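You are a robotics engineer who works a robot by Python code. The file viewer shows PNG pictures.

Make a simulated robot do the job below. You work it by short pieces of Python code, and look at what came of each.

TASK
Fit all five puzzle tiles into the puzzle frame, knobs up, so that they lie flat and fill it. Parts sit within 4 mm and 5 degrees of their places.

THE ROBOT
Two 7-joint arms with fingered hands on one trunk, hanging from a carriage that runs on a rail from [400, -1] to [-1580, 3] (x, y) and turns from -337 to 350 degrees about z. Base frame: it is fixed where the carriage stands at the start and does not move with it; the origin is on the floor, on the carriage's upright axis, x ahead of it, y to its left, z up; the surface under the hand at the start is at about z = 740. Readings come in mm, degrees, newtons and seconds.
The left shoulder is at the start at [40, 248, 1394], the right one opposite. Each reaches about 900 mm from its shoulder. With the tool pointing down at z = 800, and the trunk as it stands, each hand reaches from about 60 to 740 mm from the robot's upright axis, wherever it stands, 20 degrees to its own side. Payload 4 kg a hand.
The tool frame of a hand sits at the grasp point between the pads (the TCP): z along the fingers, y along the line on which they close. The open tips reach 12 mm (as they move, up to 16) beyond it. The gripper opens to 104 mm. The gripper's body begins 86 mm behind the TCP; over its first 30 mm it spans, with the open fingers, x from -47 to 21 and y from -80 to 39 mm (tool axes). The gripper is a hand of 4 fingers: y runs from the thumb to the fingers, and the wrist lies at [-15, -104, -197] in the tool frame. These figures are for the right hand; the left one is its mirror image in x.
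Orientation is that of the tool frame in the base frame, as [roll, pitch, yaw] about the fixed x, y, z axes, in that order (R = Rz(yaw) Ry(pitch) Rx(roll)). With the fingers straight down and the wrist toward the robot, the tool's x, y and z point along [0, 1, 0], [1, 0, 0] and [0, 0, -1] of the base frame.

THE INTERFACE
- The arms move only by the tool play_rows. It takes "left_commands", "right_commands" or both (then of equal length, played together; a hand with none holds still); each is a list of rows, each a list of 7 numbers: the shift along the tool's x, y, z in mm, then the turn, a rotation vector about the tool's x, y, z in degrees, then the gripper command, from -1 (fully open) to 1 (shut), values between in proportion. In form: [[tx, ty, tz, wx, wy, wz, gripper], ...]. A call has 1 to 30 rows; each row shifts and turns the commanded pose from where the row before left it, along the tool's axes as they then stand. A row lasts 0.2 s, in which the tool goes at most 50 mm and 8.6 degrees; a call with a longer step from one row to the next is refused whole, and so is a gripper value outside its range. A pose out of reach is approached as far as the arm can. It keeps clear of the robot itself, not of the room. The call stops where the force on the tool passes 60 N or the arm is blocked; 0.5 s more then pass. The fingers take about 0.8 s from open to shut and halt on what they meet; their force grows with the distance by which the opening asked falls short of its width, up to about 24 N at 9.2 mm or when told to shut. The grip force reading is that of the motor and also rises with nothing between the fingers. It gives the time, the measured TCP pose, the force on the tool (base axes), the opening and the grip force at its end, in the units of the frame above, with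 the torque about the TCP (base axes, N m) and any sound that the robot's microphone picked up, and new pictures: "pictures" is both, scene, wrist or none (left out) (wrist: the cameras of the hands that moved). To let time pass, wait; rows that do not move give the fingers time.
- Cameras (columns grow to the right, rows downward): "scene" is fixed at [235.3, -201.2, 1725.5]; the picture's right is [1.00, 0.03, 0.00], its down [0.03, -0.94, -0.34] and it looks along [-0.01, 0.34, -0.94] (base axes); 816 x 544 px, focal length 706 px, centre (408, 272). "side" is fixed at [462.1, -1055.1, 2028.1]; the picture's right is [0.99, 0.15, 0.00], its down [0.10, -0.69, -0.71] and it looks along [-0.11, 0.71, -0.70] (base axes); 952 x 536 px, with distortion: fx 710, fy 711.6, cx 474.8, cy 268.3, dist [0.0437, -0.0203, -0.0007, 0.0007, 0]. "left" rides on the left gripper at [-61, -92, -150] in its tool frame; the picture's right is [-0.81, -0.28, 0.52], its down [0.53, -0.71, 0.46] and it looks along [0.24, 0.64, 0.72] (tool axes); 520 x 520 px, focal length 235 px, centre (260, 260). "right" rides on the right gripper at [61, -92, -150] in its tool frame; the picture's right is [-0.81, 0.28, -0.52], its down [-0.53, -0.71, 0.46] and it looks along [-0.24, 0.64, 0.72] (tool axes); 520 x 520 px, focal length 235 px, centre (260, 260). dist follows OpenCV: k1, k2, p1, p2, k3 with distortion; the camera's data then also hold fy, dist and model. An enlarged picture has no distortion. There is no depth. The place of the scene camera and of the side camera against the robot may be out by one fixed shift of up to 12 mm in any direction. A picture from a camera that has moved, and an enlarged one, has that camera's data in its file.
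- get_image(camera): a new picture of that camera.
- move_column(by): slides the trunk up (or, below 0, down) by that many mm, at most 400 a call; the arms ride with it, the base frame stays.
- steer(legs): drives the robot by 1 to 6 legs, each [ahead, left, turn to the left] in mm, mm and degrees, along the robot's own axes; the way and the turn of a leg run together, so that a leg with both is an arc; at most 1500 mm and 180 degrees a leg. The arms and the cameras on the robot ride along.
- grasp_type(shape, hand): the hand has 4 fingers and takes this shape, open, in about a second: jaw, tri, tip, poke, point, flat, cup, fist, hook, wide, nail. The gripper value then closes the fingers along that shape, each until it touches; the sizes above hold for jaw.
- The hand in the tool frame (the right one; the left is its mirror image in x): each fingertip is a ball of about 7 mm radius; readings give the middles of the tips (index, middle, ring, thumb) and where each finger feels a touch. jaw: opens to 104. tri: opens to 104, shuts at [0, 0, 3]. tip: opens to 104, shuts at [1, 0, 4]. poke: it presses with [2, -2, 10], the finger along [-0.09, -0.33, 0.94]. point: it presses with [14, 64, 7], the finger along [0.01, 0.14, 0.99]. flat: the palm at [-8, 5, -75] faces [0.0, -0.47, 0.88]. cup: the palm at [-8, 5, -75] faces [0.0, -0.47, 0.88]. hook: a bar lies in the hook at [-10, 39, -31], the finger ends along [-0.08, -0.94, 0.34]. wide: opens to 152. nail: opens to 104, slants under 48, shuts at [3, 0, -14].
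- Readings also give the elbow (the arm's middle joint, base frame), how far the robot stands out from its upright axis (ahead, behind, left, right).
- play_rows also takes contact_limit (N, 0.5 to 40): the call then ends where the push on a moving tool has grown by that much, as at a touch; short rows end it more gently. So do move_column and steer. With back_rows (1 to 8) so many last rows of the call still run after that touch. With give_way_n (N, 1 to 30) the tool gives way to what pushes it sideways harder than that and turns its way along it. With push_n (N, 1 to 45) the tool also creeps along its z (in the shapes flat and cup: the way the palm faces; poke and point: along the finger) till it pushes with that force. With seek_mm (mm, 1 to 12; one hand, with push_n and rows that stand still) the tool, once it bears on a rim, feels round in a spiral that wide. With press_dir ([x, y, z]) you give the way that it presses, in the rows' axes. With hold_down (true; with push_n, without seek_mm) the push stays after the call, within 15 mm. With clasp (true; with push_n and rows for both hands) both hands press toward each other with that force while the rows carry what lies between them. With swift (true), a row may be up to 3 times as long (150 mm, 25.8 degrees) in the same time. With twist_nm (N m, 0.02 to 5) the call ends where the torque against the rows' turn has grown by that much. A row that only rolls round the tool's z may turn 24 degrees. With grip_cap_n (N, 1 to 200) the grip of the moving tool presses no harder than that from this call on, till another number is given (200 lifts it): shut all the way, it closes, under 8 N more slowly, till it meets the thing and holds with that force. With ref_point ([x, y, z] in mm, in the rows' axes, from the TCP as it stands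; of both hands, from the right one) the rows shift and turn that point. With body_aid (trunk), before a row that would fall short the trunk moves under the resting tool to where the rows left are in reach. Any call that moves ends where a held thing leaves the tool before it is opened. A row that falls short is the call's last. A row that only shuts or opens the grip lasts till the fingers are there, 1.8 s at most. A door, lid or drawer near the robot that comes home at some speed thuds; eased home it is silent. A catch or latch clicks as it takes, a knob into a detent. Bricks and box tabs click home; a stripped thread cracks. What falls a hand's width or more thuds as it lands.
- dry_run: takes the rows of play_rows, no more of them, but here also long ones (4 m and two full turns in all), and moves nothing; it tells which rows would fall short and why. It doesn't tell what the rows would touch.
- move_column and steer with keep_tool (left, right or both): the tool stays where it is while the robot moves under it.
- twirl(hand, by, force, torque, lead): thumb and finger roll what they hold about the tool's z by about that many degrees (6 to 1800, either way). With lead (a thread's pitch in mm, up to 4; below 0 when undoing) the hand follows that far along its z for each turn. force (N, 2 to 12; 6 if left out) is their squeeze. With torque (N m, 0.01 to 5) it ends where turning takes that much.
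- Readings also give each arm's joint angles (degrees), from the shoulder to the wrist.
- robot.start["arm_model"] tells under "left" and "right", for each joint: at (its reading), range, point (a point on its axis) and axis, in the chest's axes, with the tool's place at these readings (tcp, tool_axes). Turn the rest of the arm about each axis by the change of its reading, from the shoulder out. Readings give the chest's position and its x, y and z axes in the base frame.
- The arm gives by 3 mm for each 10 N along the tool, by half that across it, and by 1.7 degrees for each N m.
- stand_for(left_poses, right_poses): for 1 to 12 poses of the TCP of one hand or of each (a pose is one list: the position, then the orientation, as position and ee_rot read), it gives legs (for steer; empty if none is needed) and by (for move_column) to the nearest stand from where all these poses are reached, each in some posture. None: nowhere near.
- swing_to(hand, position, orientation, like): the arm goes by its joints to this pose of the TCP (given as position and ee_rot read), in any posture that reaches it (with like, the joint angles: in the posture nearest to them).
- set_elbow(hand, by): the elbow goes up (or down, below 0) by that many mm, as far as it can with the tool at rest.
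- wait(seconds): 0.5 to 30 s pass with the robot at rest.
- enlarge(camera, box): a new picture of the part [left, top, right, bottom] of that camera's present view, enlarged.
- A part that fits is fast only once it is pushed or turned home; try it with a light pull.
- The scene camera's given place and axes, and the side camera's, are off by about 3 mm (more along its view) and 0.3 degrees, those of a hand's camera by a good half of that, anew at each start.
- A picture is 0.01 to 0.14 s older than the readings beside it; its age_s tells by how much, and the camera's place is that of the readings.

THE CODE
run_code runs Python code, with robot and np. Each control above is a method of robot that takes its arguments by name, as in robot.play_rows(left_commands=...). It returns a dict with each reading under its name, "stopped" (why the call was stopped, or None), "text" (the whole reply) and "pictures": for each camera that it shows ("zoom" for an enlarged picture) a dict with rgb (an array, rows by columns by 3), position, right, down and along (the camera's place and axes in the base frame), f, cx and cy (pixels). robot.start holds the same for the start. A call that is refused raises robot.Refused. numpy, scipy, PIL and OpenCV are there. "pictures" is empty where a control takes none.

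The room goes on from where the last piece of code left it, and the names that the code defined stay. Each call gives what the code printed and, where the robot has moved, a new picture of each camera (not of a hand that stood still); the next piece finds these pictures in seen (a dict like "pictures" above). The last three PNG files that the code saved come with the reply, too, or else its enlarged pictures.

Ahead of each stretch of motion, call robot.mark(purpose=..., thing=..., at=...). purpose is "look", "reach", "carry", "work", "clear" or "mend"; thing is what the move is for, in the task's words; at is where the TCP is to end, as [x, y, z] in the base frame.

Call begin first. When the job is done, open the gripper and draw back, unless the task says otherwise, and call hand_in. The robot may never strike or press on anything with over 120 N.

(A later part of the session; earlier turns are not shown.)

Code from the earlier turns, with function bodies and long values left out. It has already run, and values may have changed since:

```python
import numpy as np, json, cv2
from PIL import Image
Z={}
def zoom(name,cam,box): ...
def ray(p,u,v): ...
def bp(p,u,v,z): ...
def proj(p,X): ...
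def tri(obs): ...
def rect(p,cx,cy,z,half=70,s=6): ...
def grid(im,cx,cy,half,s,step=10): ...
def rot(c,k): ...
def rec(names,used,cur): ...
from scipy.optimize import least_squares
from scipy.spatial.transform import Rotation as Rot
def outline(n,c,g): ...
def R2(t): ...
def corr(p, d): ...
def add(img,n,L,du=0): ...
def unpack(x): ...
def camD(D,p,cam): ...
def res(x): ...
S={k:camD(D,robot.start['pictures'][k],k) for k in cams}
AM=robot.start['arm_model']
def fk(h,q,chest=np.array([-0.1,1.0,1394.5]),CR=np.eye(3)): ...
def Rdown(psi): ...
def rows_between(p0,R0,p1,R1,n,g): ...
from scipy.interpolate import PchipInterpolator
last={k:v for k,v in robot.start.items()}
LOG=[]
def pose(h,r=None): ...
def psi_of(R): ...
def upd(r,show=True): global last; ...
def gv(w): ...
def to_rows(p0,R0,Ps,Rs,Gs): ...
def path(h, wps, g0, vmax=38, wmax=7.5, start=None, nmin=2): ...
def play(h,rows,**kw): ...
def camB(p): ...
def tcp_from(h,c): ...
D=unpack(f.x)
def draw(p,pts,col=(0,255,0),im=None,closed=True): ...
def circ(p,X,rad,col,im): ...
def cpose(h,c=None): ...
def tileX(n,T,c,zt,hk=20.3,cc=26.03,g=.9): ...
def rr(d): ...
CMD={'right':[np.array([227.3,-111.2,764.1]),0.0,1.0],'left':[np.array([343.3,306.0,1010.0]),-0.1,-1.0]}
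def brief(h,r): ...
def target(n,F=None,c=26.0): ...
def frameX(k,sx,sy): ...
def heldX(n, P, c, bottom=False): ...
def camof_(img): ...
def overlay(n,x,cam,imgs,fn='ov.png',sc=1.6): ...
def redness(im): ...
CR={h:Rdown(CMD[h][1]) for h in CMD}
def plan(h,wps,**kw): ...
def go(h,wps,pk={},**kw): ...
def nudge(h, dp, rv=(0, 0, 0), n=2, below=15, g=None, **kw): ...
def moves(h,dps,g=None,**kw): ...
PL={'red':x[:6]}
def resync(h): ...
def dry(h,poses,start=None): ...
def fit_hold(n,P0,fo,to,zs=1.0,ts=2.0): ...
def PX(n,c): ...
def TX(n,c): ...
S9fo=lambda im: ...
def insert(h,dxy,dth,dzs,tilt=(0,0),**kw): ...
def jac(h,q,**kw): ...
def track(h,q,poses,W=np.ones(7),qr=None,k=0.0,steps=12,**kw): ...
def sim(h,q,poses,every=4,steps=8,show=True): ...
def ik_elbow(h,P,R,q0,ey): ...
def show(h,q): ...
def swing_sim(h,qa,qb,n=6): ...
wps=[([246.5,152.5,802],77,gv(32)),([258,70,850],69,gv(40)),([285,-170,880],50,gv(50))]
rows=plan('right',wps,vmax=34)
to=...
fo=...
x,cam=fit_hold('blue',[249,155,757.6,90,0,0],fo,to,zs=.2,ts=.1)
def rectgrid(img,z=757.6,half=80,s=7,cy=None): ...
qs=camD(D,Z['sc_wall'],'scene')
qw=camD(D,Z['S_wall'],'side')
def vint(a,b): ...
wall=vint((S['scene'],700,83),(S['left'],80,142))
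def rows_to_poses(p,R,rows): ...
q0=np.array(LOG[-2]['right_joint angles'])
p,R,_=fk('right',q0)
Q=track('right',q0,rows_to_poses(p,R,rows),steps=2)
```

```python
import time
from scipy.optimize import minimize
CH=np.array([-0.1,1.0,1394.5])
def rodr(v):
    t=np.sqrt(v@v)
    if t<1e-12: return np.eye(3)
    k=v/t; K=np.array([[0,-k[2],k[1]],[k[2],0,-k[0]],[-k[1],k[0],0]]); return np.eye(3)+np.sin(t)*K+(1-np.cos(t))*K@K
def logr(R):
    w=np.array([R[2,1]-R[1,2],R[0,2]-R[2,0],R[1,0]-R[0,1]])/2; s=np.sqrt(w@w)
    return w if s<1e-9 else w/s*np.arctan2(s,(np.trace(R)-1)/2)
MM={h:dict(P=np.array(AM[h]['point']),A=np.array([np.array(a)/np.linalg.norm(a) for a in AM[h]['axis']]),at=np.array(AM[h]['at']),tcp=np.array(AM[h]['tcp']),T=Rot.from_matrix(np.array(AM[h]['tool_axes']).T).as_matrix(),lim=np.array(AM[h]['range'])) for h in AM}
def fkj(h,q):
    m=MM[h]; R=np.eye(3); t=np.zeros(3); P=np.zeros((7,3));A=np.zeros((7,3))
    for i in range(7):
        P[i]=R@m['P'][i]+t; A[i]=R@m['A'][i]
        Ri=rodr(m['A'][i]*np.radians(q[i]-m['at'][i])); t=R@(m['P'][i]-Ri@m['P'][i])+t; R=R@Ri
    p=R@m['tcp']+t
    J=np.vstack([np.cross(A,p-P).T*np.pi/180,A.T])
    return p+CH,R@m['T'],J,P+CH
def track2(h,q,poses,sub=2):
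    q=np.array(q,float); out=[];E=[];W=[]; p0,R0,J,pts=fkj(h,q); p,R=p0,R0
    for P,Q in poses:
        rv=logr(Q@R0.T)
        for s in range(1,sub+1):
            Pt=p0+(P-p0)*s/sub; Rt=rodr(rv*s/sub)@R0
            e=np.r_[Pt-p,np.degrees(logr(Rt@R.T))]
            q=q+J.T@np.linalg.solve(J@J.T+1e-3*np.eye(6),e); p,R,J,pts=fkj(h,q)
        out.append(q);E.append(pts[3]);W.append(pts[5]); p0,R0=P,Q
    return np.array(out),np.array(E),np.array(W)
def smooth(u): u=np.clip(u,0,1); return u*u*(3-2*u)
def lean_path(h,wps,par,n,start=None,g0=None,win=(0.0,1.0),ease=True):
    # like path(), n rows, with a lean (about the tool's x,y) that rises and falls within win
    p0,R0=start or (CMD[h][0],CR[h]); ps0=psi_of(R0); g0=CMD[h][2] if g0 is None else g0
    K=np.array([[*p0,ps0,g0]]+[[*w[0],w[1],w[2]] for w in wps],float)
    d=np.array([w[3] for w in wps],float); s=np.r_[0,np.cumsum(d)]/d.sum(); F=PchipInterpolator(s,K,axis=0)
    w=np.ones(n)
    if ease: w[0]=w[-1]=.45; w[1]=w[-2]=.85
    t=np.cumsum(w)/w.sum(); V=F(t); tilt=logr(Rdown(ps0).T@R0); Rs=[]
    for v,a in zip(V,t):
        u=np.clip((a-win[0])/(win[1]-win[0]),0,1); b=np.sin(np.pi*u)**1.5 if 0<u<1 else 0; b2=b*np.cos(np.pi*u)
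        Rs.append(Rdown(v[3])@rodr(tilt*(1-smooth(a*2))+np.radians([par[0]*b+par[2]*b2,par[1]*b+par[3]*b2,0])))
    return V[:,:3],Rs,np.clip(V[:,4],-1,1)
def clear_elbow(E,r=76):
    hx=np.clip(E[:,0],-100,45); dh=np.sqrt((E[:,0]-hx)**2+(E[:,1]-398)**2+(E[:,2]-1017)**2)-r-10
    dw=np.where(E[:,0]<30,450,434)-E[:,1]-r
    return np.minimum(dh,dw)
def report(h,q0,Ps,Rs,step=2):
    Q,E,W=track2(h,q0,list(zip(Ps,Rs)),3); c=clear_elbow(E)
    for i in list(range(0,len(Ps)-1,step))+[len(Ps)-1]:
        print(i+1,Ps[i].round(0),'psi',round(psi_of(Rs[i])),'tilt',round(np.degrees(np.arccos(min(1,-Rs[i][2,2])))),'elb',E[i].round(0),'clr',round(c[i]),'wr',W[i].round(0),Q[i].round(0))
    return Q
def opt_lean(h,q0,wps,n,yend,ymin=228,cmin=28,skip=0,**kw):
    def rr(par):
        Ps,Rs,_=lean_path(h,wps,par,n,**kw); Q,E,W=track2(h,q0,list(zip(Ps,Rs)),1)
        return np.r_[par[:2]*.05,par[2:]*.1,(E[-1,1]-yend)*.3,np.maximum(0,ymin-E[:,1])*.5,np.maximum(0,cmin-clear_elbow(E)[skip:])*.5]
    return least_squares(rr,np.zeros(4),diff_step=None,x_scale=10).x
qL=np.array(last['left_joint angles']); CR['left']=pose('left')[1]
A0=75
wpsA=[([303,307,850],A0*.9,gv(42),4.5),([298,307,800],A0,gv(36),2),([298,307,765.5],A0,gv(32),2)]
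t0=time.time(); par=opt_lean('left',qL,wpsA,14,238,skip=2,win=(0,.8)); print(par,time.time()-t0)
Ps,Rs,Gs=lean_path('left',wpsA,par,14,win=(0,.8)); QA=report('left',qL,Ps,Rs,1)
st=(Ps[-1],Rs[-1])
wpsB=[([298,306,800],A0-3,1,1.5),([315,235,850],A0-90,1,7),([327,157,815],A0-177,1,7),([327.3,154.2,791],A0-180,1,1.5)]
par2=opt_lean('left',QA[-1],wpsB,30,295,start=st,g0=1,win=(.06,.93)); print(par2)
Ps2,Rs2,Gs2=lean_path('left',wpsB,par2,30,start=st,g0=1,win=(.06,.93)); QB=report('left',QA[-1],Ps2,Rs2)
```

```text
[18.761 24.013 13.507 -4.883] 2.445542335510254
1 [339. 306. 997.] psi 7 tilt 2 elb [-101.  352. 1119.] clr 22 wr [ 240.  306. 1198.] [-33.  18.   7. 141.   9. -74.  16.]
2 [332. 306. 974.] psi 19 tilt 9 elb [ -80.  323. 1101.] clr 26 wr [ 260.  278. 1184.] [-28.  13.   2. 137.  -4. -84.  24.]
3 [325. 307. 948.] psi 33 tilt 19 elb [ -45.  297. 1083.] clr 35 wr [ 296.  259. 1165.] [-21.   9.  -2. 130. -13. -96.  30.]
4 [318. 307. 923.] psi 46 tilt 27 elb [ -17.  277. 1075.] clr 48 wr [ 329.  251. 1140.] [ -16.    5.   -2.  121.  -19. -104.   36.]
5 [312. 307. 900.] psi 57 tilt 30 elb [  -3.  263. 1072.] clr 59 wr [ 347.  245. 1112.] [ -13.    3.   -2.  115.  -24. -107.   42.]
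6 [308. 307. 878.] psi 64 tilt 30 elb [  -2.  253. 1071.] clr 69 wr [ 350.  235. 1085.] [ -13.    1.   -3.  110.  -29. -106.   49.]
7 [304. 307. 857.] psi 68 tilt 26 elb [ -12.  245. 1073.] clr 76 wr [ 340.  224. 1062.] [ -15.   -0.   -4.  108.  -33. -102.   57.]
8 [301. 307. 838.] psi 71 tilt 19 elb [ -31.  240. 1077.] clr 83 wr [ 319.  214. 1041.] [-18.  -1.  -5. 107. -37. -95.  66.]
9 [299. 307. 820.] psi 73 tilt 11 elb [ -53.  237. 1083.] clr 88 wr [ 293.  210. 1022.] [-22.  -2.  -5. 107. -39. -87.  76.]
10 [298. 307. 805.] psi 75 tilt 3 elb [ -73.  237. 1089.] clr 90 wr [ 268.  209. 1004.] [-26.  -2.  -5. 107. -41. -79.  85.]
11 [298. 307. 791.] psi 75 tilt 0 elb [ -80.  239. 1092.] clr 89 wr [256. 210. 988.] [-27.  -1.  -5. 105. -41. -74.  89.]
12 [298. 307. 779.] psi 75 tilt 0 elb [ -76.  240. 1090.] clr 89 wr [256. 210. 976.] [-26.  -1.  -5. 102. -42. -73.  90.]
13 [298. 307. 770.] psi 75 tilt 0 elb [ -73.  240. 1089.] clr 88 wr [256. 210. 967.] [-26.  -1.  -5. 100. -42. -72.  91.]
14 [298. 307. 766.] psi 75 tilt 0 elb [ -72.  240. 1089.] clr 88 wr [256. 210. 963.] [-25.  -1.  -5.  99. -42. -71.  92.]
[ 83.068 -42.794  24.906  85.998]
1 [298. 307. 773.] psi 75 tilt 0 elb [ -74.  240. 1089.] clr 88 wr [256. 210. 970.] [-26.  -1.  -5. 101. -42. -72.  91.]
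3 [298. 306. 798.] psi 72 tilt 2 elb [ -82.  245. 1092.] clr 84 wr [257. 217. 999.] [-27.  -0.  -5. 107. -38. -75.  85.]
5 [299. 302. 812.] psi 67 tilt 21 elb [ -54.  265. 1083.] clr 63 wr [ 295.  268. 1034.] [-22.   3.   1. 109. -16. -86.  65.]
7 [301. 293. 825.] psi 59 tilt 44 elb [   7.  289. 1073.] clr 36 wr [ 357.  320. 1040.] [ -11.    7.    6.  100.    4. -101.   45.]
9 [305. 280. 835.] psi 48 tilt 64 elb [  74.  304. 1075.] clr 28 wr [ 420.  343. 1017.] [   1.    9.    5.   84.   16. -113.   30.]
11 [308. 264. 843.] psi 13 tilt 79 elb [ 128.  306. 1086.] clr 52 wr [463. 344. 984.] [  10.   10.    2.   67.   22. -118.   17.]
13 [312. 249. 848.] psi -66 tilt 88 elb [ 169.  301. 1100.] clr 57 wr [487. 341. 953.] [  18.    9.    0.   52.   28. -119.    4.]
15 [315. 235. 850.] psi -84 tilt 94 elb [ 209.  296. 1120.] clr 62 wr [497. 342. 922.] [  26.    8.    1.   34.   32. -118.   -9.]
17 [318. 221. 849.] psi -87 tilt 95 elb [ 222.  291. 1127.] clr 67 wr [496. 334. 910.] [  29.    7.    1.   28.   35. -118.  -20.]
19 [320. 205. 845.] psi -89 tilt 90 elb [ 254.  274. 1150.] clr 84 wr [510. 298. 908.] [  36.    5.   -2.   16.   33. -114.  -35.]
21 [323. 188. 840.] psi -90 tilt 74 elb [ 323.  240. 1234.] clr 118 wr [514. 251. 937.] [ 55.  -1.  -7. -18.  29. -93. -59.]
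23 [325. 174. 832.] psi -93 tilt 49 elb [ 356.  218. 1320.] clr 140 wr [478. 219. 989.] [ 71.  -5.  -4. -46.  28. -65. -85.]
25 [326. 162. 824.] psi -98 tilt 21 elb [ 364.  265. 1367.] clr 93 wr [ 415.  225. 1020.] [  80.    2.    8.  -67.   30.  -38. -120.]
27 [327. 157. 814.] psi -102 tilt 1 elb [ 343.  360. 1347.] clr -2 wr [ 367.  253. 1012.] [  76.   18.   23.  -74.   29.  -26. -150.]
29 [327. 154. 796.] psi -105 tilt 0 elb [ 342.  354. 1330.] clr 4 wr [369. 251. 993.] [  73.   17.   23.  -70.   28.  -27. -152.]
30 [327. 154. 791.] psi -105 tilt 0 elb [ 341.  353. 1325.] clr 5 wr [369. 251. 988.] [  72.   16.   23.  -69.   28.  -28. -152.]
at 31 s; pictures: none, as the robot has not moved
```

```python
def ik_elbow(h,P,R,q0,ey):
    def rr(q):
        p,Q,J,pts=fkj(h,q)
        return np.r_[p-P,3*np.degrees(logr(Q@R.T)),0.3*(pts[3][1]-ey)]
    lim=MM[h]['lim']
    ff=least_squares(rr,np.clip(q0,lim[:,0]+1,lim[:,1]-1),bounds=(lim[:,0],lim[:,1]))
    assert np.abs(ff.fun[:6]).max()<.5,ff.fun
    return ff.x
def jpath(h,q0,start,P1,R1,qg,ey,up0,up1,bump=0,g=(1,1),vmax=34,wmax=8.2,blend=.5,frac=1.0):
    # rise by up0, go on a joint-space line to up1 over (P1,R1), sink; the three parts overlap smoothly
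    p0,R0=start; z=np.array([0,0,1.]); P1=np.array(P1,float)
    qa=track2(h,q0,[(fkj(h,q0)[0]+z*up0,fkj(h,q0)[1])],4)[0][-1]
    qb=ik_elbow(h,P1+z*up1,R1,qg,ey)
    pa,Ra,_,_=fkj(h,qa); dp=p0+z*up0-pa; dR=logr(R0@Ra.T)
    u=np.linspace(0,1,400); La=up0/22.; Lb=up1/18.
    Lm=max(np.linalg.norm(P1+z*up1-p0-z*up0)/vmax,abs((psi_of(R1)-psi_of(R0)+180)%360-180)/wmax*1.1,2)
    tot=La*(1-blend)+Lm+Lb*(1-blend); t=u*tot
    a=smooth(t/La) if La>0 else np.ones_like(t); b=smooth((t-(tot-Lb))/Lb) if Lb>0 else np.zeros_like(t)
    m=np.clip((t-La*(1-blend))/Lm,0,1); e=.15; m=np.where(m<e,m*m/(2*e),np.where(m>1-e,1-e-(1-m)**2/(2*e),m-e/2))/(1-e)
    P=[];R=[]
    for ai,mi,bi in zip(a,m,b):
        p,Q,_,_=fkj(h,qa+(qb-qa)*mi)
        P.append(p+dp*(1-mi)+z*(-up0*(1-ai)-up1*bi+bump*np.sin(np.pi*mi))); R.append(rodr(dR*(1-mi))@Q)
    P=np.array(P)
    d=np.array([max(np.linalg.norm(P[i+1]-P[i])/vmax,np.degrees(np.linalg.norm(logr(R[i+1]@R[i].T)))/wmax,0.45*tot/400) for i in range(399)])
    s=np.r_[0,np.cumsum(d)]; n=int(np.ceil(s[-1]+.9)); w=np.ones(n); w[0]=.6; w[-1]=.5
    ii=np.interp(np.cumsum(w)/w.sum()*s[-1],s,np.arange(400)).round().astype(int)
    return P[ii],[R[i] for i in ii],g[0]+(g[1]-g[0])*smooth(np.arange(1,n+1)/n*1.2)
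def tile_low(n,Ps,Rs,R0,th):
    # lowest corner of the held tile along the path
    loc=[R0.T@np.array([*(R2(th)@c),-27.]) for c in outline(n,26,.5)]
    return np.array([min((p+R@l)[2] for l in loc) for p,R in zip(Ps,Rs)]).round(0)
for A0,ey in ((70,225),(60,225)):
    print('approach',A0)
    Ps,Rs,Gs=jpath('left',qL,(CMD['left'][0],CR['left']),[298,307,765.5],Rdown(A0),np.array([-25,0,-5,100,-42,-70,85.]),ey,0,45,g=(-1,gv(32)))
    QA=report('left',qL,Ps,Rs,2)
    Ps2,Rs2,Gs2=jpath('left',QA[-1],(Ps[-1],Rs[-1]),[327.3,154.2,791],Rdown(A0-180),np.array([-6,10,-10,95,49,-90,-98.]),300,45,30,bump=75)
    QB=report('left',QA[-1],Ps2,Rs2); print(tile_low('black',Ps2,Rs2,Rs[-1],0))
```

```text
approach 70
1 [343. 311. 999.] psi 4 tilt 1 elb [-102.  362. 1124.] clr 12 wr [ 241.  320. 1198.] [-33.  19.  10. 140.  15. -71.  13.]
3 [339. 327. 954.] psi 20 tilt 4 elb [-103.  318. 1110.] clr 36 wr [ 247.  314. 1158.] [-32.  11.   9. 134.   3. -71.  23.]
5 [329. 335. 907.] psi 36 tilt 6 elb [-101.  269. 1101.] clr 68 wr [ 250.  299. 1113.] [-31.   3.   8. 128. -10. -70.  34.]
7 [315. 332. 859.] psi 53 tilt 5 elb [ -96.  215. 1100.] clr 115 wr [ 251.  271. 1065.] [-30.  -7.   7. 120. -26. -67.  48.]
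9 [300. 311. 813.] psi 68 tilt 1 elb [ -86.  161. 1107.] clr 167 wr [ 249.  222. 1012.] [-29. -16.   6. 110. -45. -62.  68.]
11 [298. 307. 766.] psi 70 tilt 0 elb [ -72.  163. 1101.] clr 164 wr [248. 214. 963.] [-27. -16.   7. 100. -50. -58.  77.]
1 [298. 307. 784.] psi 70 tilt 0 elb [ -78.  159. 1104.] clr 168 wr [248. 214. 982.] [-28. -17.   7. 104. -49. -59.  74.]
3 [300. 292. 816.] psi 62 tilt 6 elb [ -83.  164. 1105.] clr 164 wr [ 256.  214. 1021.] [-29. -16.   4. 111. -42. -66.  60.]
5 [301. 269. 828.] psi 49 tilt 14 elb [ -78.  183. 1098.] clr 144 wr [ 269.  214. 1042.] [-27. -12.   1. 114. -33. -72.  44.]
7 [302. 249. 839.] psi 35 tilt 21 elb [ -70.  203. 1091.] clr 122 wr [ 281.  215. 1060.] [-25.  -8.  -1. 115. -24. -78.  30.]
9 [302. 232. 850.] psi 20 tilt 26 elb [ -60.  224. 1085.] clr 101 wr [ 293.  216. 1073.] [-23.  -4.  -3. 116. -15. -83.  17.]
11 [302. 217. 858.] psi 3 tilt 29 elb [ -48.  246. 1081.] clr 79 wr [ 304.  218. 1081.] [-21.  -0.  -5. 116.  -6. -87.   5.]
13 [302. 205. 862.] psi -14 tilt 30 elb [ -35.  266. 1078.] clr 59 wr [ 315.  220. 1085.] [-19.   4.  -7. 115.   3. -89.  -6.]
15 [304. 196. 863.] psi -32 tilt 30 elb [ -22.  286. 1077.] clr 41 wr [ 325.  223. 1084.] [-16.   7.  -8. 113.  12. -90. -18.]
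17 [307. 187. 859.] psi -49 tilt 27 elb [  -8.  304. 1077.] clr 26 wr [ 336.  226. 1078.] [-14.  11. -10. 111.  21. -90. -31.]
19 [311. 180. 853.] psi -65 tilt 23 elb [   4.  319. 1078.] clr 14 wr [ 346.  230. 1068.] [-12.  14. -12. 108.  29. -89. -44.]
21 [315. 172. 844.] psi -79 tilt 18 elb [  17.  332. 1080.] clr 5 wr [ 355.  234. 1055.] [-10.  16. -14. 104.  37. -88. -58.]
23 [321. 165. 833.] psi -93 tilt 11 elb [  30.  342. 1082.] clr 0 wr [ 365.  240. 1039.] [ -7.  18. -16. 100.  45. -86. -74.]
25 [326. 156. 823.] psi -107 tilt 2 elb [  43.  349. 1084.] clr -3 wr [ 375.  245. 1023.] [ -5.  19. -18.  96.  53. -86. -90.]
27 [327. 154. 791.] psi -110 tilt 0 elb [  51.  343. 1083.] clr 0 wr [377. 247. 988.] [ -3.  19. -19.  88.  54. -83. -98.]
[757. 783. 783. 784. 787. 791. 795. 800. 805. 810. 814. 819. 822. 825. 828. 829. 829. 826. 821. 816. 811. 806. 802. 798. 795. 779. 764.]
approach 60
1 [344. 311. 998.] psi 4 tilt 1 elb [-102.  362. 1124.] clr 12 wr [ 240.  321. 1197.] [-33.  19.  10. 140.  15. -71.  13.]
3 [340. 329. 950.] psi 20 tilt 3 elb [-106.  315. 1111.] clr 39 wr [ 244.  314. 1152.] [-33.  11.   9. 134.   2. -69.  23.]
5 [328. 336. 897.] psi 36 tilt 4 elb [-107.  261. 1104.] clr 76 wr [ 244.  296. 1101.] [-32.   1.   8. 126. -12. -66.  34.]
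7 [309. 326. 840.] psi 52 tilt 2 elb [-103.  198. 1106.] clr 133 wr [ 239.  258. 1042.] [-32. -10.   7. 117. -31. -60.  50.]
9 [298. 307. 779.] psi 60 tilt 0 elb [ -90.  166. 1107.] clr 163 wr [233. 224. 976.] [-30. -16.   7. 105. -45. -52.  65.]
10 [298. 307. 765.] psi 60 tilt 0 elb [ -85.  168. 1105.] clr 160 wr [233. 224. 963.] [-29. -15.   8. 102. -46. -51.  67.]
1 [298. 307. 784.] psi 60 tilt 0 elb [ -91.  165. 1108.] clr 164 wr [233. 224. 982.] [-30. -16.   7. 106. -45. -53.  65.]
3 [300. 292. 816.] psi 52 tilt 5 elb [ -96.  175. 1108.] clr 155 wr [ 243.  222. 1021.] [-31. -14.   4. 113. -38. -61.  52.]
5 [302. 267. 827.] psi 39 tilt 14 elb [ -88.  197. 1099.] clr 131 wr [ 260.  220. 1042.] [-29.  -9.   1. 115. -28. -69.  36.]
7 [303. 247. 839.] psi 25 tilt 20 elb [ -76.  220. 1092.] clr 107 wr [ 275.  218. 1059.] [-26.  -5.  -2. 116. -20. -75.  23.]
9 [304. 228. 849.] psi 10 tilt 25 elb [ -62.  243. 1085.] clr 83 wr [ 290.  217. 1072.] [-24.  -1.  -5. 116. -11. -81.  11.]
11 [304. 214. 857.] psi -7 tilt 28 elb [ -46.  265. 1081.] clr 62 wr [ 304.  217. 1080.] [-21.   3.  -7. 116.  -2. -86.  -1.]
13 [305. 202. 861.] psi -25 tilt 29 elb [ -30.  285. 1078.] clr 43 wr [ 317.  217. 1084.] [-18.   7.  -9. 115.   7. -88. -13.]
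15 [307. 192. 861.] psi -42 tilt 28 elb [ -13.  303. 1077.] clr 27 wr [ 330.  219. 1082.] [-15.  11. -11. 112.  16. -90. -24.]
17 [310. 184. 858.] psi -59 tilt 26 elb [   3.  318. 1078.] clr 15 wr [ 342.  220. 1076.] [-12.  14. -13. 110.  24. -90. -37.]
19 [313. 177. 851.] psi -75 tilt 22 elb [  19.  331. 1080.] clr 6 wr [ 354.  223. 1066.] [ -9.  16. -16. 106.  32. -90. -50.]
21 [317. 170. 843.] psi -89 tilt 17 elb [  34.  342. 1082.] clr 0 wr [ 366.  226. 1054.] [ -7.  18. -18. 102.  40. -89. -64.]
23 [322. 163. 833.] psi -103 tilt 10 elb [  49.  349. 1084.] clr -3 wr [ 378.  231. 1039.] [ -4.  20. -20.  98.  47. -89. -80.]
25 [326. 156. 823.] psi -116 tilt 2 elb [  63.  354. 1087.] clr -1 wr [ 389.  236. 1023.] [ -1.  21. -22.  93.  54. -90. -96.]
27 [327. 154. 791.] psi -120 tilt 0 elb [  72.  347. 1085.] clr 3 wr [392. 237. 988.] [   1.   20.  -23.   86.   55.  -87. -104.]
[757. 783. 783. 784. 786. 789. 793. 797. 802. 806. 810. 814. 817. 820. 822. 823. 823. 822. 821. 817. 812. 807. 803. 799. 795. 779. 764.]
at 31 s; pictures: none, as the robot has not moved
```

```python
def swing_check(h,qa,qb,n=None,th=None,R0=None,N=8):
    Ps=[];Rs=[];E=[]
    for a in np.linspace(0,1,N+1):
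        q=qa+(qb-qa)*a; p,R,J,pts=fkj(h,q); Ps.append(p);Rs.append(R);E.append(pts[3])
        print('  tcp',p.round(0),'psi',round(psi_of(R)),'tilt',round(np.degrees(np.arccos(min(1,-R[2,2])))),'elbow',pts[3].round(0),'clr',clear_elbow(pts[3:4]).round(0),'wrist',pts[5].round(0),q.round(0))
    if n: print('  tile low',tile_low(n,Ps,Rs,R0,th))
A0=75
q1=ik_elbow('left',np.array([298,307,815.]),Rdown(A0),np.array([-25,0,-5,100,-42,-70,85.]),250)
swing_check('left',qL,q1)
q2=track2('left',q1,[(np.array([298,307,765.]),Rdown(A0))],6)[0][-1]; show('left',q2)
q3=track2('left',q2,[(np.array([298,307,860.]),Rdown(A0))],6)[0][-1]
q4=ik_elbow('left',np.array([327.3,154.2,865.]),Rdown(A0-180),np.array([-6,10,-10,95,49,-90,-98.]),295)
swing_check('left',q3,q4,'black',0,Rdown(A0))
q5=track2('left',q4,[(np.array([327.3,154.2,772.]),Rdown(A0-180))],6)[0][-1]; show('left',q5)
print('to yellow by rows')
for b in (-20,0,20):
    Ps,Rs,Gs=lean_path('left',[([327,154,805],A0-178,0,2),([480,280,820],b-8,0,11),([494,296,765],b,0,3)],np.zeros(4),18,start=(np.array([327.3,154.2,772.]),Rdown(A0-180)))
    report('left',q5,Ps,Rs,4)
```

```text
tcp [ 343.  307. 1010.] psi 0 tilt 0 elbow [-101.  373. 1128.] clr [1.] wrist [ 239.  322. 1207.] [-34.  21.  11. 141.  18. -71.  11.]
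  tcp [340. 317. 978.] psi 11 tilt 3 elbow [-101.  358. 1121.] clr [16.] wrist [ 245.  318. 1181.] [-33.  19.   9. 137.  11. -72.  20.]
  tcp [335. 324. 948.] psi 22 tilt 6 elbow [-100.  343. 1115.] clr [27.] wrist [ 249.  312. 1154.] [-32.  16.   6. 133.   4. -73.  30.]
  tcp [329. 328. 919.] psi 33 tilt 8 elbow [ -98.  328. 1110.] clr [31.] wrist [ 253.  302. 1128.] [-32.  14.   4. 129.  -4. -74.  40.]
  tcp [322. 329. 893.] psi 43 tilt 8 elbow [ -96.  312. 1105.] clr [37.] wrist [ 256.  289. 1102.] [-31.  11.   2. 125. -11. -75.  49.]
  tcp [315. 327. 868.] psi 52 tilt 7 elbow [ -94.  297. 1101.] clr [46.] wrist [ 257.  274. 1078.] [-30.   8.  -0. 121. -18. -76.  59.]
  tcp [308. 323. 847.] psi 61 tilt 6 elbow [ -91.  281. 1098.] clr [56.] wrist [ 258.  255. 1054.] [-29.   6.  -2. 117. -25. -76.  69.]
  tcp [303. 316. 829.] psi 68 tilt 3 elbow [ -88.  266. 1095.] clr [68.] wrist [ 258.  234. 1032.] [-29.   3.  -4. 113. -33. -77.  79.]
  tcp [298. 307. 815.] psi 75 tilt 0 elbow [ -85.  250. 1093.] clr [81.] wrist [ 256.  210. 1012.] [-28.   1.  -7. 109. -40. -78.  88.]
  tcp [298. 307. 765.] psi 75 tilt 0 elbow [ -71.  250. 1088.] wrist [256. 210. 962.] q [-25.   1.  -6.  99. -41. -72.  93.]
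  tcp [298. 307. 860.] psi 75 tilt 0 elbow [ -92.  249. 1097.] clr [83.] wrist [ 256.  210. 1057.] [-29.   1.  -7. 118. -39. -84.  84.]
  tcp [289. 279. 843.] psi 58 tilt 14 elbow [ -79.  255. 1091.] clr [75.] wrist [ 270.  214. 1055.] [-27.   2.  -7. 116. -29. -85.  62.]
  tcp [281. 255. 834.] psi 39 tilt 26 elbow [ -66.  261. 1086.] clr [68.] wrist [ 283.  218. 1054.] [-24.   3.  -6. 114. -18. -87.  39.]
  tcp [276. 235. 832.] psi 15 tilt 33 elbow [ -52.  267. 1082.] clr [61.] wrist [ 297.  222. 1054.] [-22.   4.  -6. 112.  -8. -89.  17.]
  tcp [276. 219. 833.] psi -13 tilt 36 elbow [ -38.  272. 1079.] clr [54.] wrist [ 311.  227. 1054.] [-19.   5.  -6. 111.   3. -90.  -5.]
  tcp [281. 205. 837.] psi -41 tilt 34 elbow [ -24.  278. 1076.] clr [48.] wrist [ 325.  233. 1055.] [-17.   6.  -6. 109.  13. -92. -27.]
  tcp [293. 191. 843.] psi -65 tilt 27 elbow [ -10.  284. 1074.] clr [42.] wrist [ 340.  238. 1057.] [-14.   7.  -6. 107.  24. -94. -49.]
  tcp [308. 174. 852.] psi -86 tilt 15 elbow [   5.  289. 1073.] clr [36.] wrist [ 354.  244. 1059.] [-12.   8.  -6. 105.  34. -95. -72.]
  tcp [327. 154. 865.] psi -105 tilt 0 elbow [  19.  295. 1073.] clr [31.] wrist [ 369.  251. 1062.] [ -9.   9.  -6. 103.  45. -97. -94.]
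  tile low [833. 801. 786. 785. 795. 808. 809. 818. 838.]
  tcp [327. 154. 772.] psi -105 tilt 0 elbow [  33.  288. 1071.] wrist [368. 251. 969.] q [  -7.    8.   -7.   86.   43.  -85. -104.]
to yellow by rows
1 [327. 154. 781.] psi -105 tilt 0 elb [  30.  289. 1071.] clr 36 wr [368. 251. 978.] [  -7.    8.   -7.   88.   43.  -86. -103.]
5 [340. 164. 811.] psi -95 tilt 0 elb [  17.  284. 1071.] clr 40 wr [ 364.  267. 1008.] [-10.   6.  -3.  95.  43. -87. -94.]
9 [404. 215. 817.] psi -64 tilt 0 elb [  27.  264. 1069.] clr 58 wr [ 372.  316. 1015.] [ -8.   2.   8.  93.  39. -76. -78.]
13 [470. 270. 820.] psi -33 tilt 0 elb [  57.  238. 1069.] clr 83 wr [ 391.  340. 1017.] [ -2.  -4.  17.  90.  28. -65. -59.]
17 [493. 294. 775.] psi -21 tilt 0 elb [  81.  232. 1072.] clr 92 wr [400. 345. 973.] [  2.  -5.  21.  78.  24. -53. -54.]
18 [494. 296. 765.] psi -20 tilt 0 elb [  85.  234. 1072.] clr 92 wr [401. 346. 962.] [  3.  -5.  22.  76.  24. -51. -54.]
1 [327. 154. 781.] psi -105 tilt 0 elb [  30.  289. 1071.] clr 36 wr [368. 251. 978.] [  -7.    8.   -7.   88.   43.  -86. -103.]
5 [340. 164. 811.] psi -93 tilt 0 elb [  13.  282. 1071.] clr 42 wr [ 360.  268. 1008.] [-10.   6.  -2.  95.  43. -86. -93.]
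9 [404. 215. 817.] psi -53 tilt 0 elb [  11.  242. 1070.] clr 78 wr [ 353.  308. 1015.] [-10.  -2.  11.  97.  35. -71. -71.]
13 [470. 270. 820.] psi -14 tilt 0 elb [  46.  188. 1074.] clr 132 wr [ 372.  310. 1017.] [ -4. -13.  21.  94.  14. -57. -44.]
17 [493. 294. 775.] psi -1 tilt 0 elb [  77.  182. 1078.] clr 141 wr [388. 310. 973.] [  2. -14.  26.  82.   7. -45. -35.]
18 [494. 296. 765.] psi 0 tilt 0 elb [  81.  184. 1078.] clr 139 wr [390. 311. 962.] [  2. -14.  27.  79.   7. -43. -35.]
1 [327. 154. 781.] psi -105 tilt 0 elb [  30.  289. 1071.] clr 36 wr [368. 251. 978.] [  -7.    8.   -7.   88.   43.  -86. -103.]
5 [340. 164. 811.] psi -91 tilt 0 elb [   9.  280. 1071.] clr 44 wr [ 356.  268. 1008.] [-11.   6.  -2.  96.  42. -85. -92.]
9 [404. 215. 817.] psi -41 tilt 0 elb [  -3.  217. 1073.] clr 103 wr [ 336.  296. 1015.] [-13.  -7.  13. 100.  29. -66. -63.]
13 [470. 270. 820.] psi 5 tilt 0 elb [  51.  130. 1091.] clr 192 wr [ 364.  275. 1017.] [ -3. -24.  26.  96.  -3. -49. -29.]
17 [493. 294. 775.] psi 19 tilt 0 elb [  94.  127. 1097.] clr 201 wr [389. 274. 973.] [  5. -25.  35.  83. -16. -38. -15.]
18 [494. 296. 765.] psi 20 tilt 0 elb [  98.  131. 1096.] clr 198 wr [391. 274. 962.] [  6. -25.  36.  80. -16. -36. -14.]
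at 31 s; pictures: none, as the robot has not moved
```

```python
def swing(h,P,ps,like):
    R=Rdown(ps); e=Rot.from_matrix(R).as_euler('xyz',degrees=True)
    r=robot.swing_to(hand=h,position=[float(a) for a in P],orientation=[float(a) for a in e],like=[float(a) for a in like]); upd(r,False)
    CMD[h]=[np.array(P,float),ps,CMD[h][2]]; CR[h]=R; brief(h,r); return r
robot.mark(purpose='reach',thing='black puzzle tile',at=[297.6,307.1,765.5])
r=upd(robot.grasp_type(shape='tri',hand='left'),False); brief('left',r)
r=swing('left',[297.6,307.1,815],A0,q1)
zoom('L14','left',[200,230,380,410]); zoom('L14w','left',[260,200,520,520])
```

```text
stopped: None | t 31.8
  left_position [343.1, 305.8, 1010.3]
  left_ee_rot [180.0, -0.1, 89.9]
  left_force [-0.2, 0.1, 0.3]
  left_wrist_torque [0.0, -0.01, -0.01]
  left_width 102.0
  left_finger_force 0.0
  left_shape tri
  left_fingertips [[-7.8, 58.3, 3.1], [8.1, 59.8, 3.5], [24.7, -8.5, -50.8], [0.6, -60.5, 1.1]]
  left_joint angles [-33.7, 21.3, 10.7, 141.5, 18.1, -71.2, 10.7]
  left_elbow [-100.3, 372.7, 1128.2]
  stands out [419.0, 166.0, 440.0, 605.0]
stopped: None | t 34.0
  left_position [297.2, 306.9, 816.1]
  left_ee_rot [180.0, 0.2, 165.1]
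  left_force [-1.1, 1.0, -0.4]
  left_wrist_torque [-0.01, -0.03, -0.02]
  left_width 102.0
  left_finger_force 0.0
  left_shape tri
  left_fingertips [[-7.8, 58.3, 3.1], [8.1, 59.8, 3.5], [25.7, -7.3, -55.4], [0.6, -60.5, 1.1]]
  left_joint angles [-27.4, 5.6, -9.5, 109.8, -36.9, -81.0, 91.9]
  left_elbow [-79.9, 273.4, 1093.1]
  stands out [346.0, 149.0, 385.0, 605.0]
L14 (520, 520, 3) {'position': array([333. , 202.6, 964.3]), 'right': array([ 0.713, -0.476, -0.515]), 'down': array([-0.698, -0.551, -0.457]), 'along': array([-0.066,  0.685, -0.725]), 'f': 677.9, 'cx': 173.3, 'cy': 86.7, 'age_s': 0.05}
L14w (520, 520, 3) {'position': array([333. , 202.6, 964.3]), 'right': array([ 0.713, -0.476, -0.515]), 'down': array([-0.698, -0.551, -0.457]), 'along': array([-0.066,  0.685, -0.725]), 'f': 381.3, 'cx': 97.5, 'cy': 97.5, 'age_s': 0.05}
at 34 s; pictures: scene, left, side, L14.png, L14w.png
```

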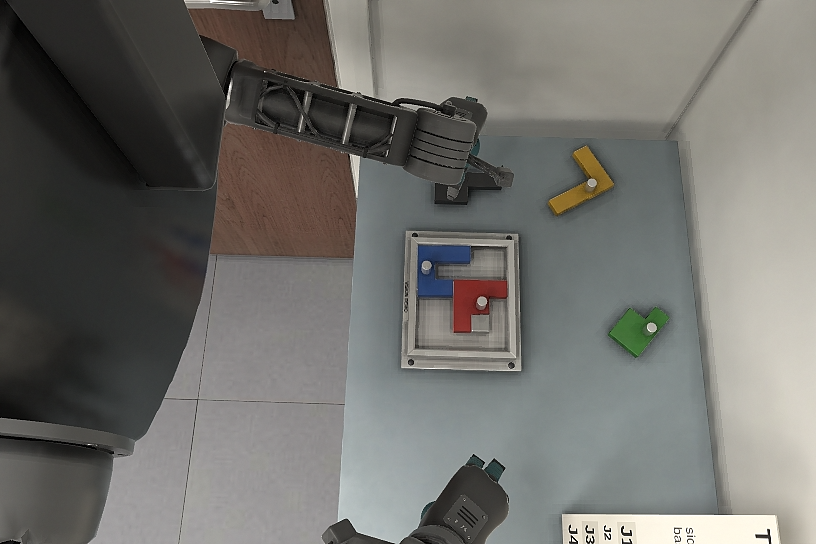

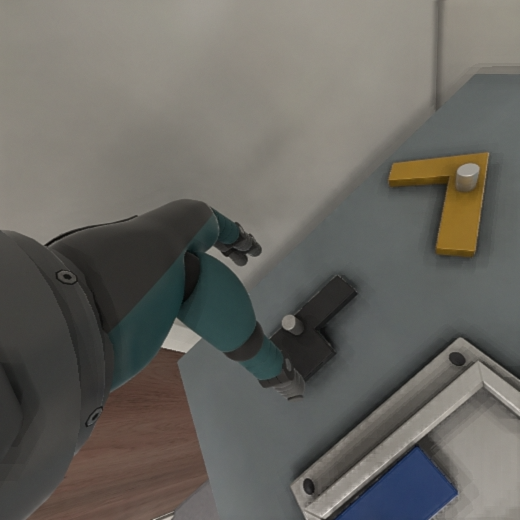

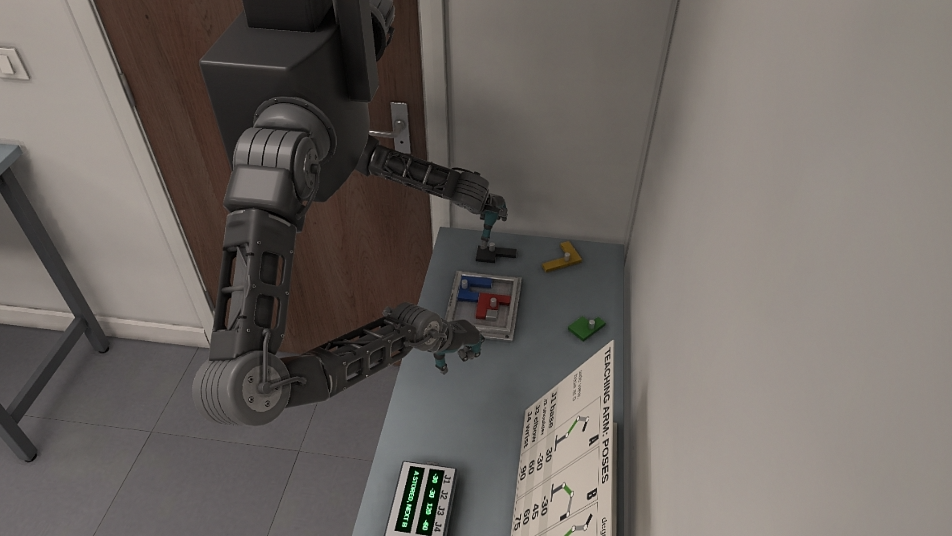

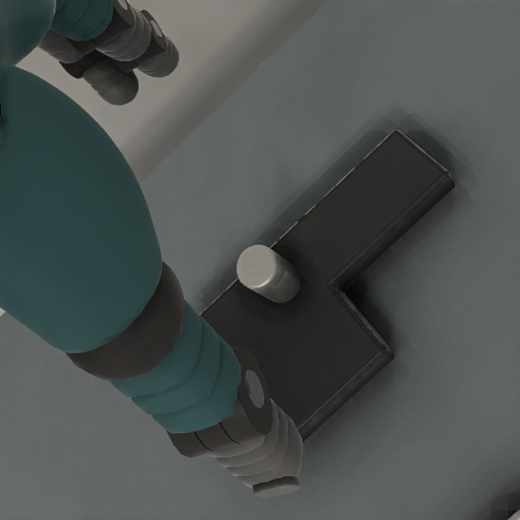

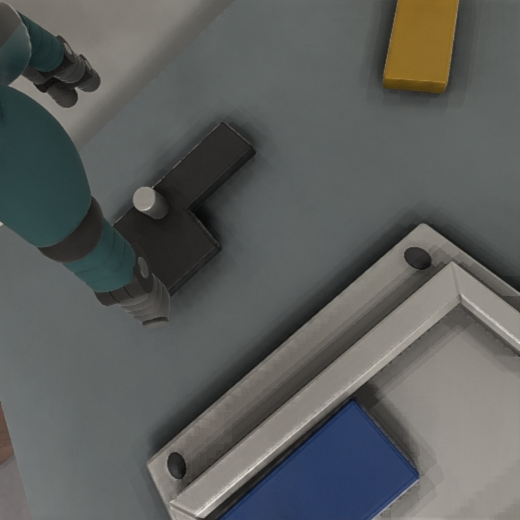

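```python
fo=[('L14w',frameX('s',1,1),(418,258)),('L14w',frameX('o',1,1),(452,261)),('L14w',frameX('s',-1,1),(176,465)),('L14w',frameX('o',-1,1),(170,502)),('L14w',PX('blue',(3,0)),(354,399)),('L14w',PX('blue',(2,0)),(420,474))]
to=[('L14','k',0,(257,267)),('L14',(4,2),0,(396,128)),('L14',(4,1),0,(449,173)),('L14',(2,1),0,(327,284)),('L14',(2,0),0,(386,351))]
x,cam=fit_hold('black',[297.6,307.1,749.4,0,0,0],fo,to,zs=.3,ts=.1)
qq=cam('L14',x[6:]); print('model cam',qq['position'],'given',Z['L14']['position'],'tcp from given',cpose('left',Z['L14'])[0])
q0=camD(D,Z['L14'],'left'); print('tcp from fit',cpose('left',Z['L14'])[0]+qq['position']-q0['position'])
im=qq['rgb'].copy(); R=pose('left')[1]
for t in last['left_fingertips']:
    im=circ(qq,cpose('left',Z['L14'])[0]+qq['position']-q0['position']+R@np.array(t),7,(0,255,0),im)
Image.fromarray(cv2.resize(im,None,fx=1.6,fy=1.6,interpolation=cv2.INTER_CUBIC)).save('ov2.png')
```

```text
tile [297.417 306.815 749.47    0.198   0.005  -0.011] +- [0.355 0.463 0.301 0.43  0.1   0.1  ]
cam [ 0.006 -1.775  0.804  0.023 -0.029 -0.074  0.     0.     0.     0.   ]
res [-1.  -1.  -0.6 -0.1  0.8 -0.7 -0.7  0.1 -0.2 -0.8  1.7  1.9 -0.5 -0.6 -0.3  0.9 -0.3  0.7  2.4  0.3 -0.1 -0.9]
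to go: dx,dy,dth [  29.808 -151.708  179.639]
model cam [332.869 203.238 965.615] given [333.  202.6 964.3] tcp from given [298.268 307.307 814.25 ]
tcp from fit [299.458 308.834 814.472]
at 34 s; pictures: ov2.png
```

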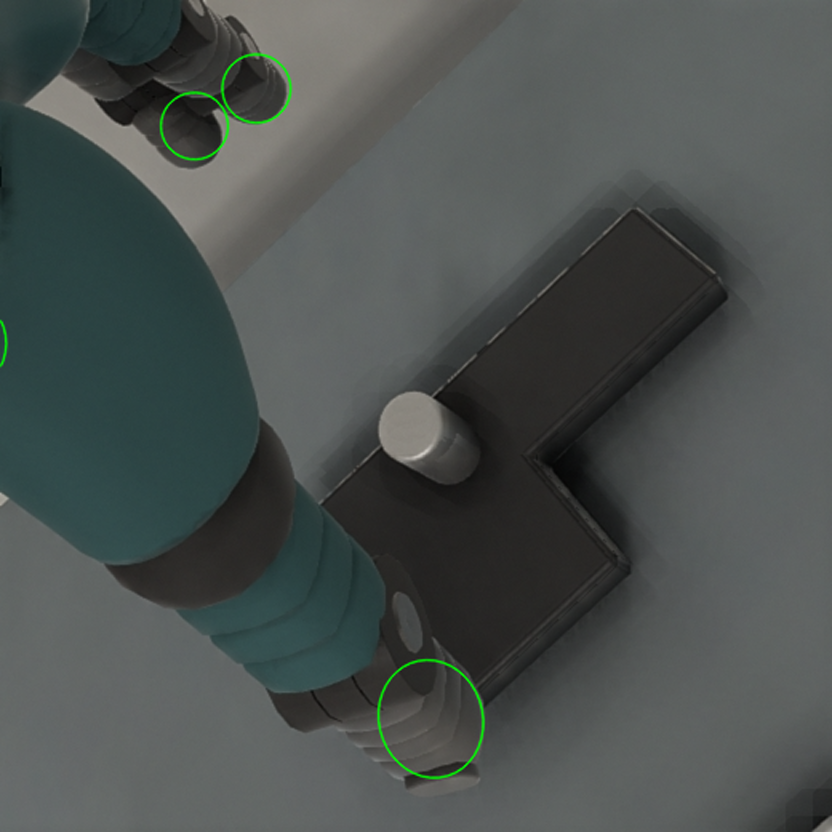

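```python
CMD['left'][2]=-1
p,ps,g=CMD['left']
r=moves('left',[[-0.2,-0.2,-8],[-0.3,-0.3,-13],[0,0,-13],[0,0,-10],[0,0,-5.7]],g=[gv(75),gv(50),gv(36),gv(30),gv(30)])
zoom('L15','left',[190,220,370,400])
```

```text
stopped: None | t 35.5
  left_position [297.4, 306.6, 764.9]
  left_ee_rot [180.0, 0.1, 165.0]
  left_force [-0.2, 0.0, 0.5]
  left_wrist_torque [-0.03, 0.01, 0.01]
  left_width 31.3
  left_finger_force 0.1
  left_shape tri
  left_fingertips [[-9.2, 21.8, 4.3], [9.1, 21.3, 4.0], [25.7, -7.3, -55.4], [-0.7, -24.5, 2.9]]
  left_joint angles [-23.2, 12.8, -16.1, 99.8, -32.6, -79.2, 102.6]
  left_elbow [-57.0, 311.3, 1088.9]
  left joints allow a turn about the tool's z of [360.0, -90.0]
  stands out [346.0, 130.0, 378.0, 605.0]
cmd [array([297.1, 306.6, 765.3]), 75, 0.42307692307692313]
L15 (520, 520, 3) {'position': array([331.6, 203.8, 915.9]), 'right': array([ 0.714, -0.474, -0.516]), 'down': array([-0.697, -0.553, -0.456]), 'along': array([-0.069,  0.685, -0.725]), 'f': 677.9, 'cx': 202.2, 'cy': 115.6, 'age_s': 0.033}
at 35 s; pictures: scene, left, side, L15.png
```

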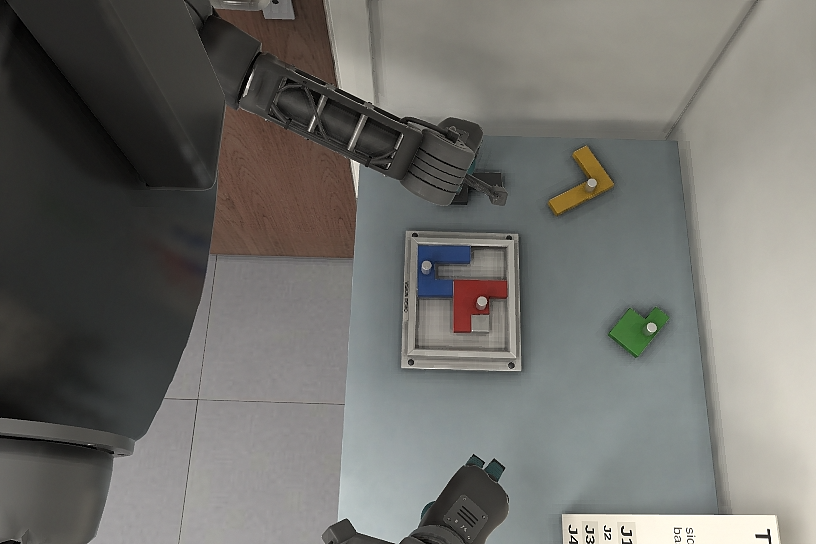

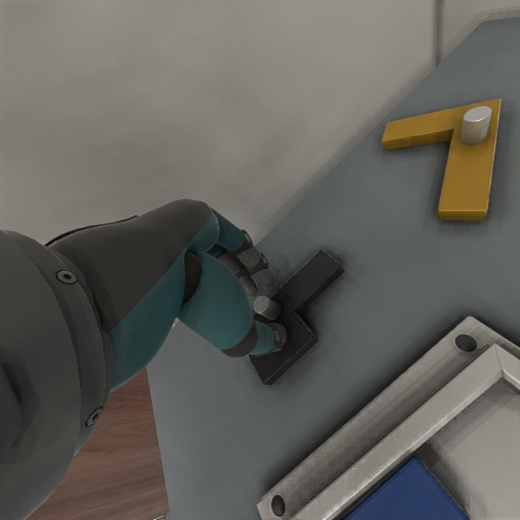

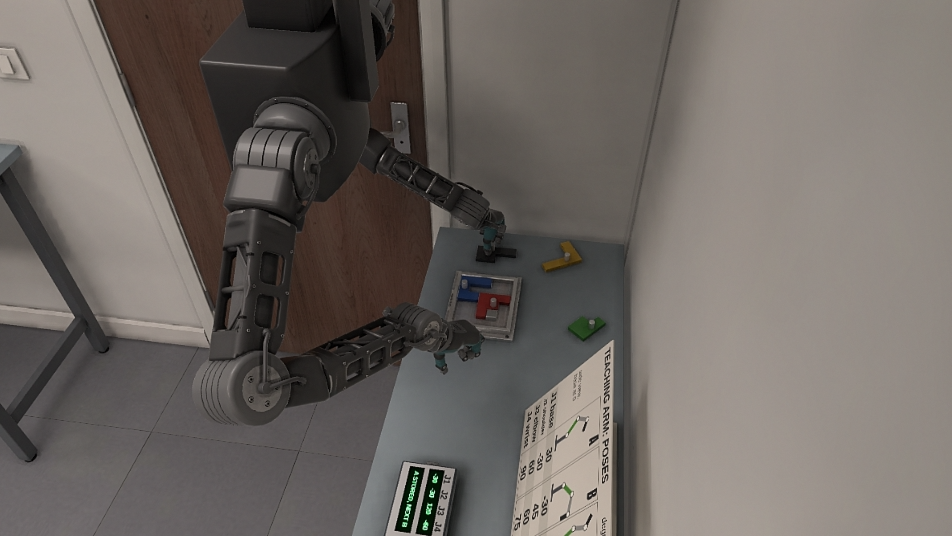

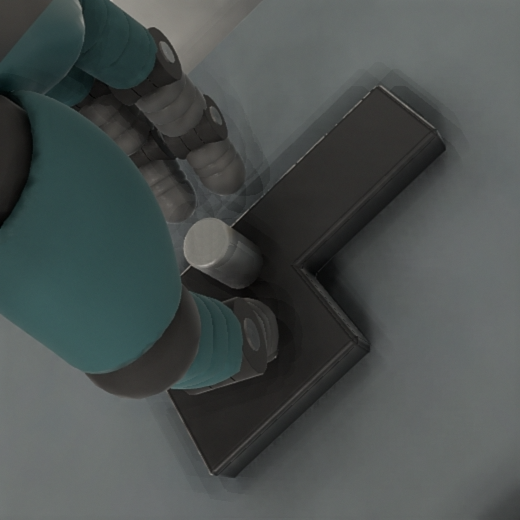

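```python
r=moves('left',[[0,0,-0.3]],g=[1],grip_cap_n=10)
zoom('L16','left',[190,220,370,400])
```

```text
stopped: None | t 37.2
  left_position [297.1, 306.6, 764.7]
  left_ee_rot [180.0, 0.1, 165.0]
  left_force [-0.6, -0.4, 0.0]
  left_wrist_torque [0.01, 0.04, 0.01]
  left_width 7.0
  left_finger_force 7.7
  left_shape tri
  left_fingertips [[-9.2, 7.9, 3.8], [9.2, 7.2, 2.7], [24.3, -6.7, -60.5], [-0.5, -13.2, 3.0]]
  left_touch [[-4.9, 3.4, 4.8], [5.0, 3.6, 2.5], None, [-0.2, -7.4, 2.9]]
  left_joint angles [-23.3, 12.8, -16.2, 99.8, -32.6, -79.2, 102.6]
  left_elbow [-59.0, 309.1, 1091.0]
  left joints allow a turn about the tool's z of [360.0, -90.0]
  stands out [345.0, 131.0, 378.0, 605.0]
cmd [array([297.1, 306.6, 765. ]), 75, 1]
L16 (520, 520, 3) {'position': array([331.3, 203.8, 915.7]), 'right': array([ 0.713, -0.474, -0.516]), 'down': array([-0.697, -0.553, -0.456]), 'along': array([-0.069,  0.685, -0.725]), 'f': 677.9, 'cx': 202.2, 'cy': 115.6, 'age_s': 0.028}
at 37 s; pictures: scene, left, side, L16.png
```

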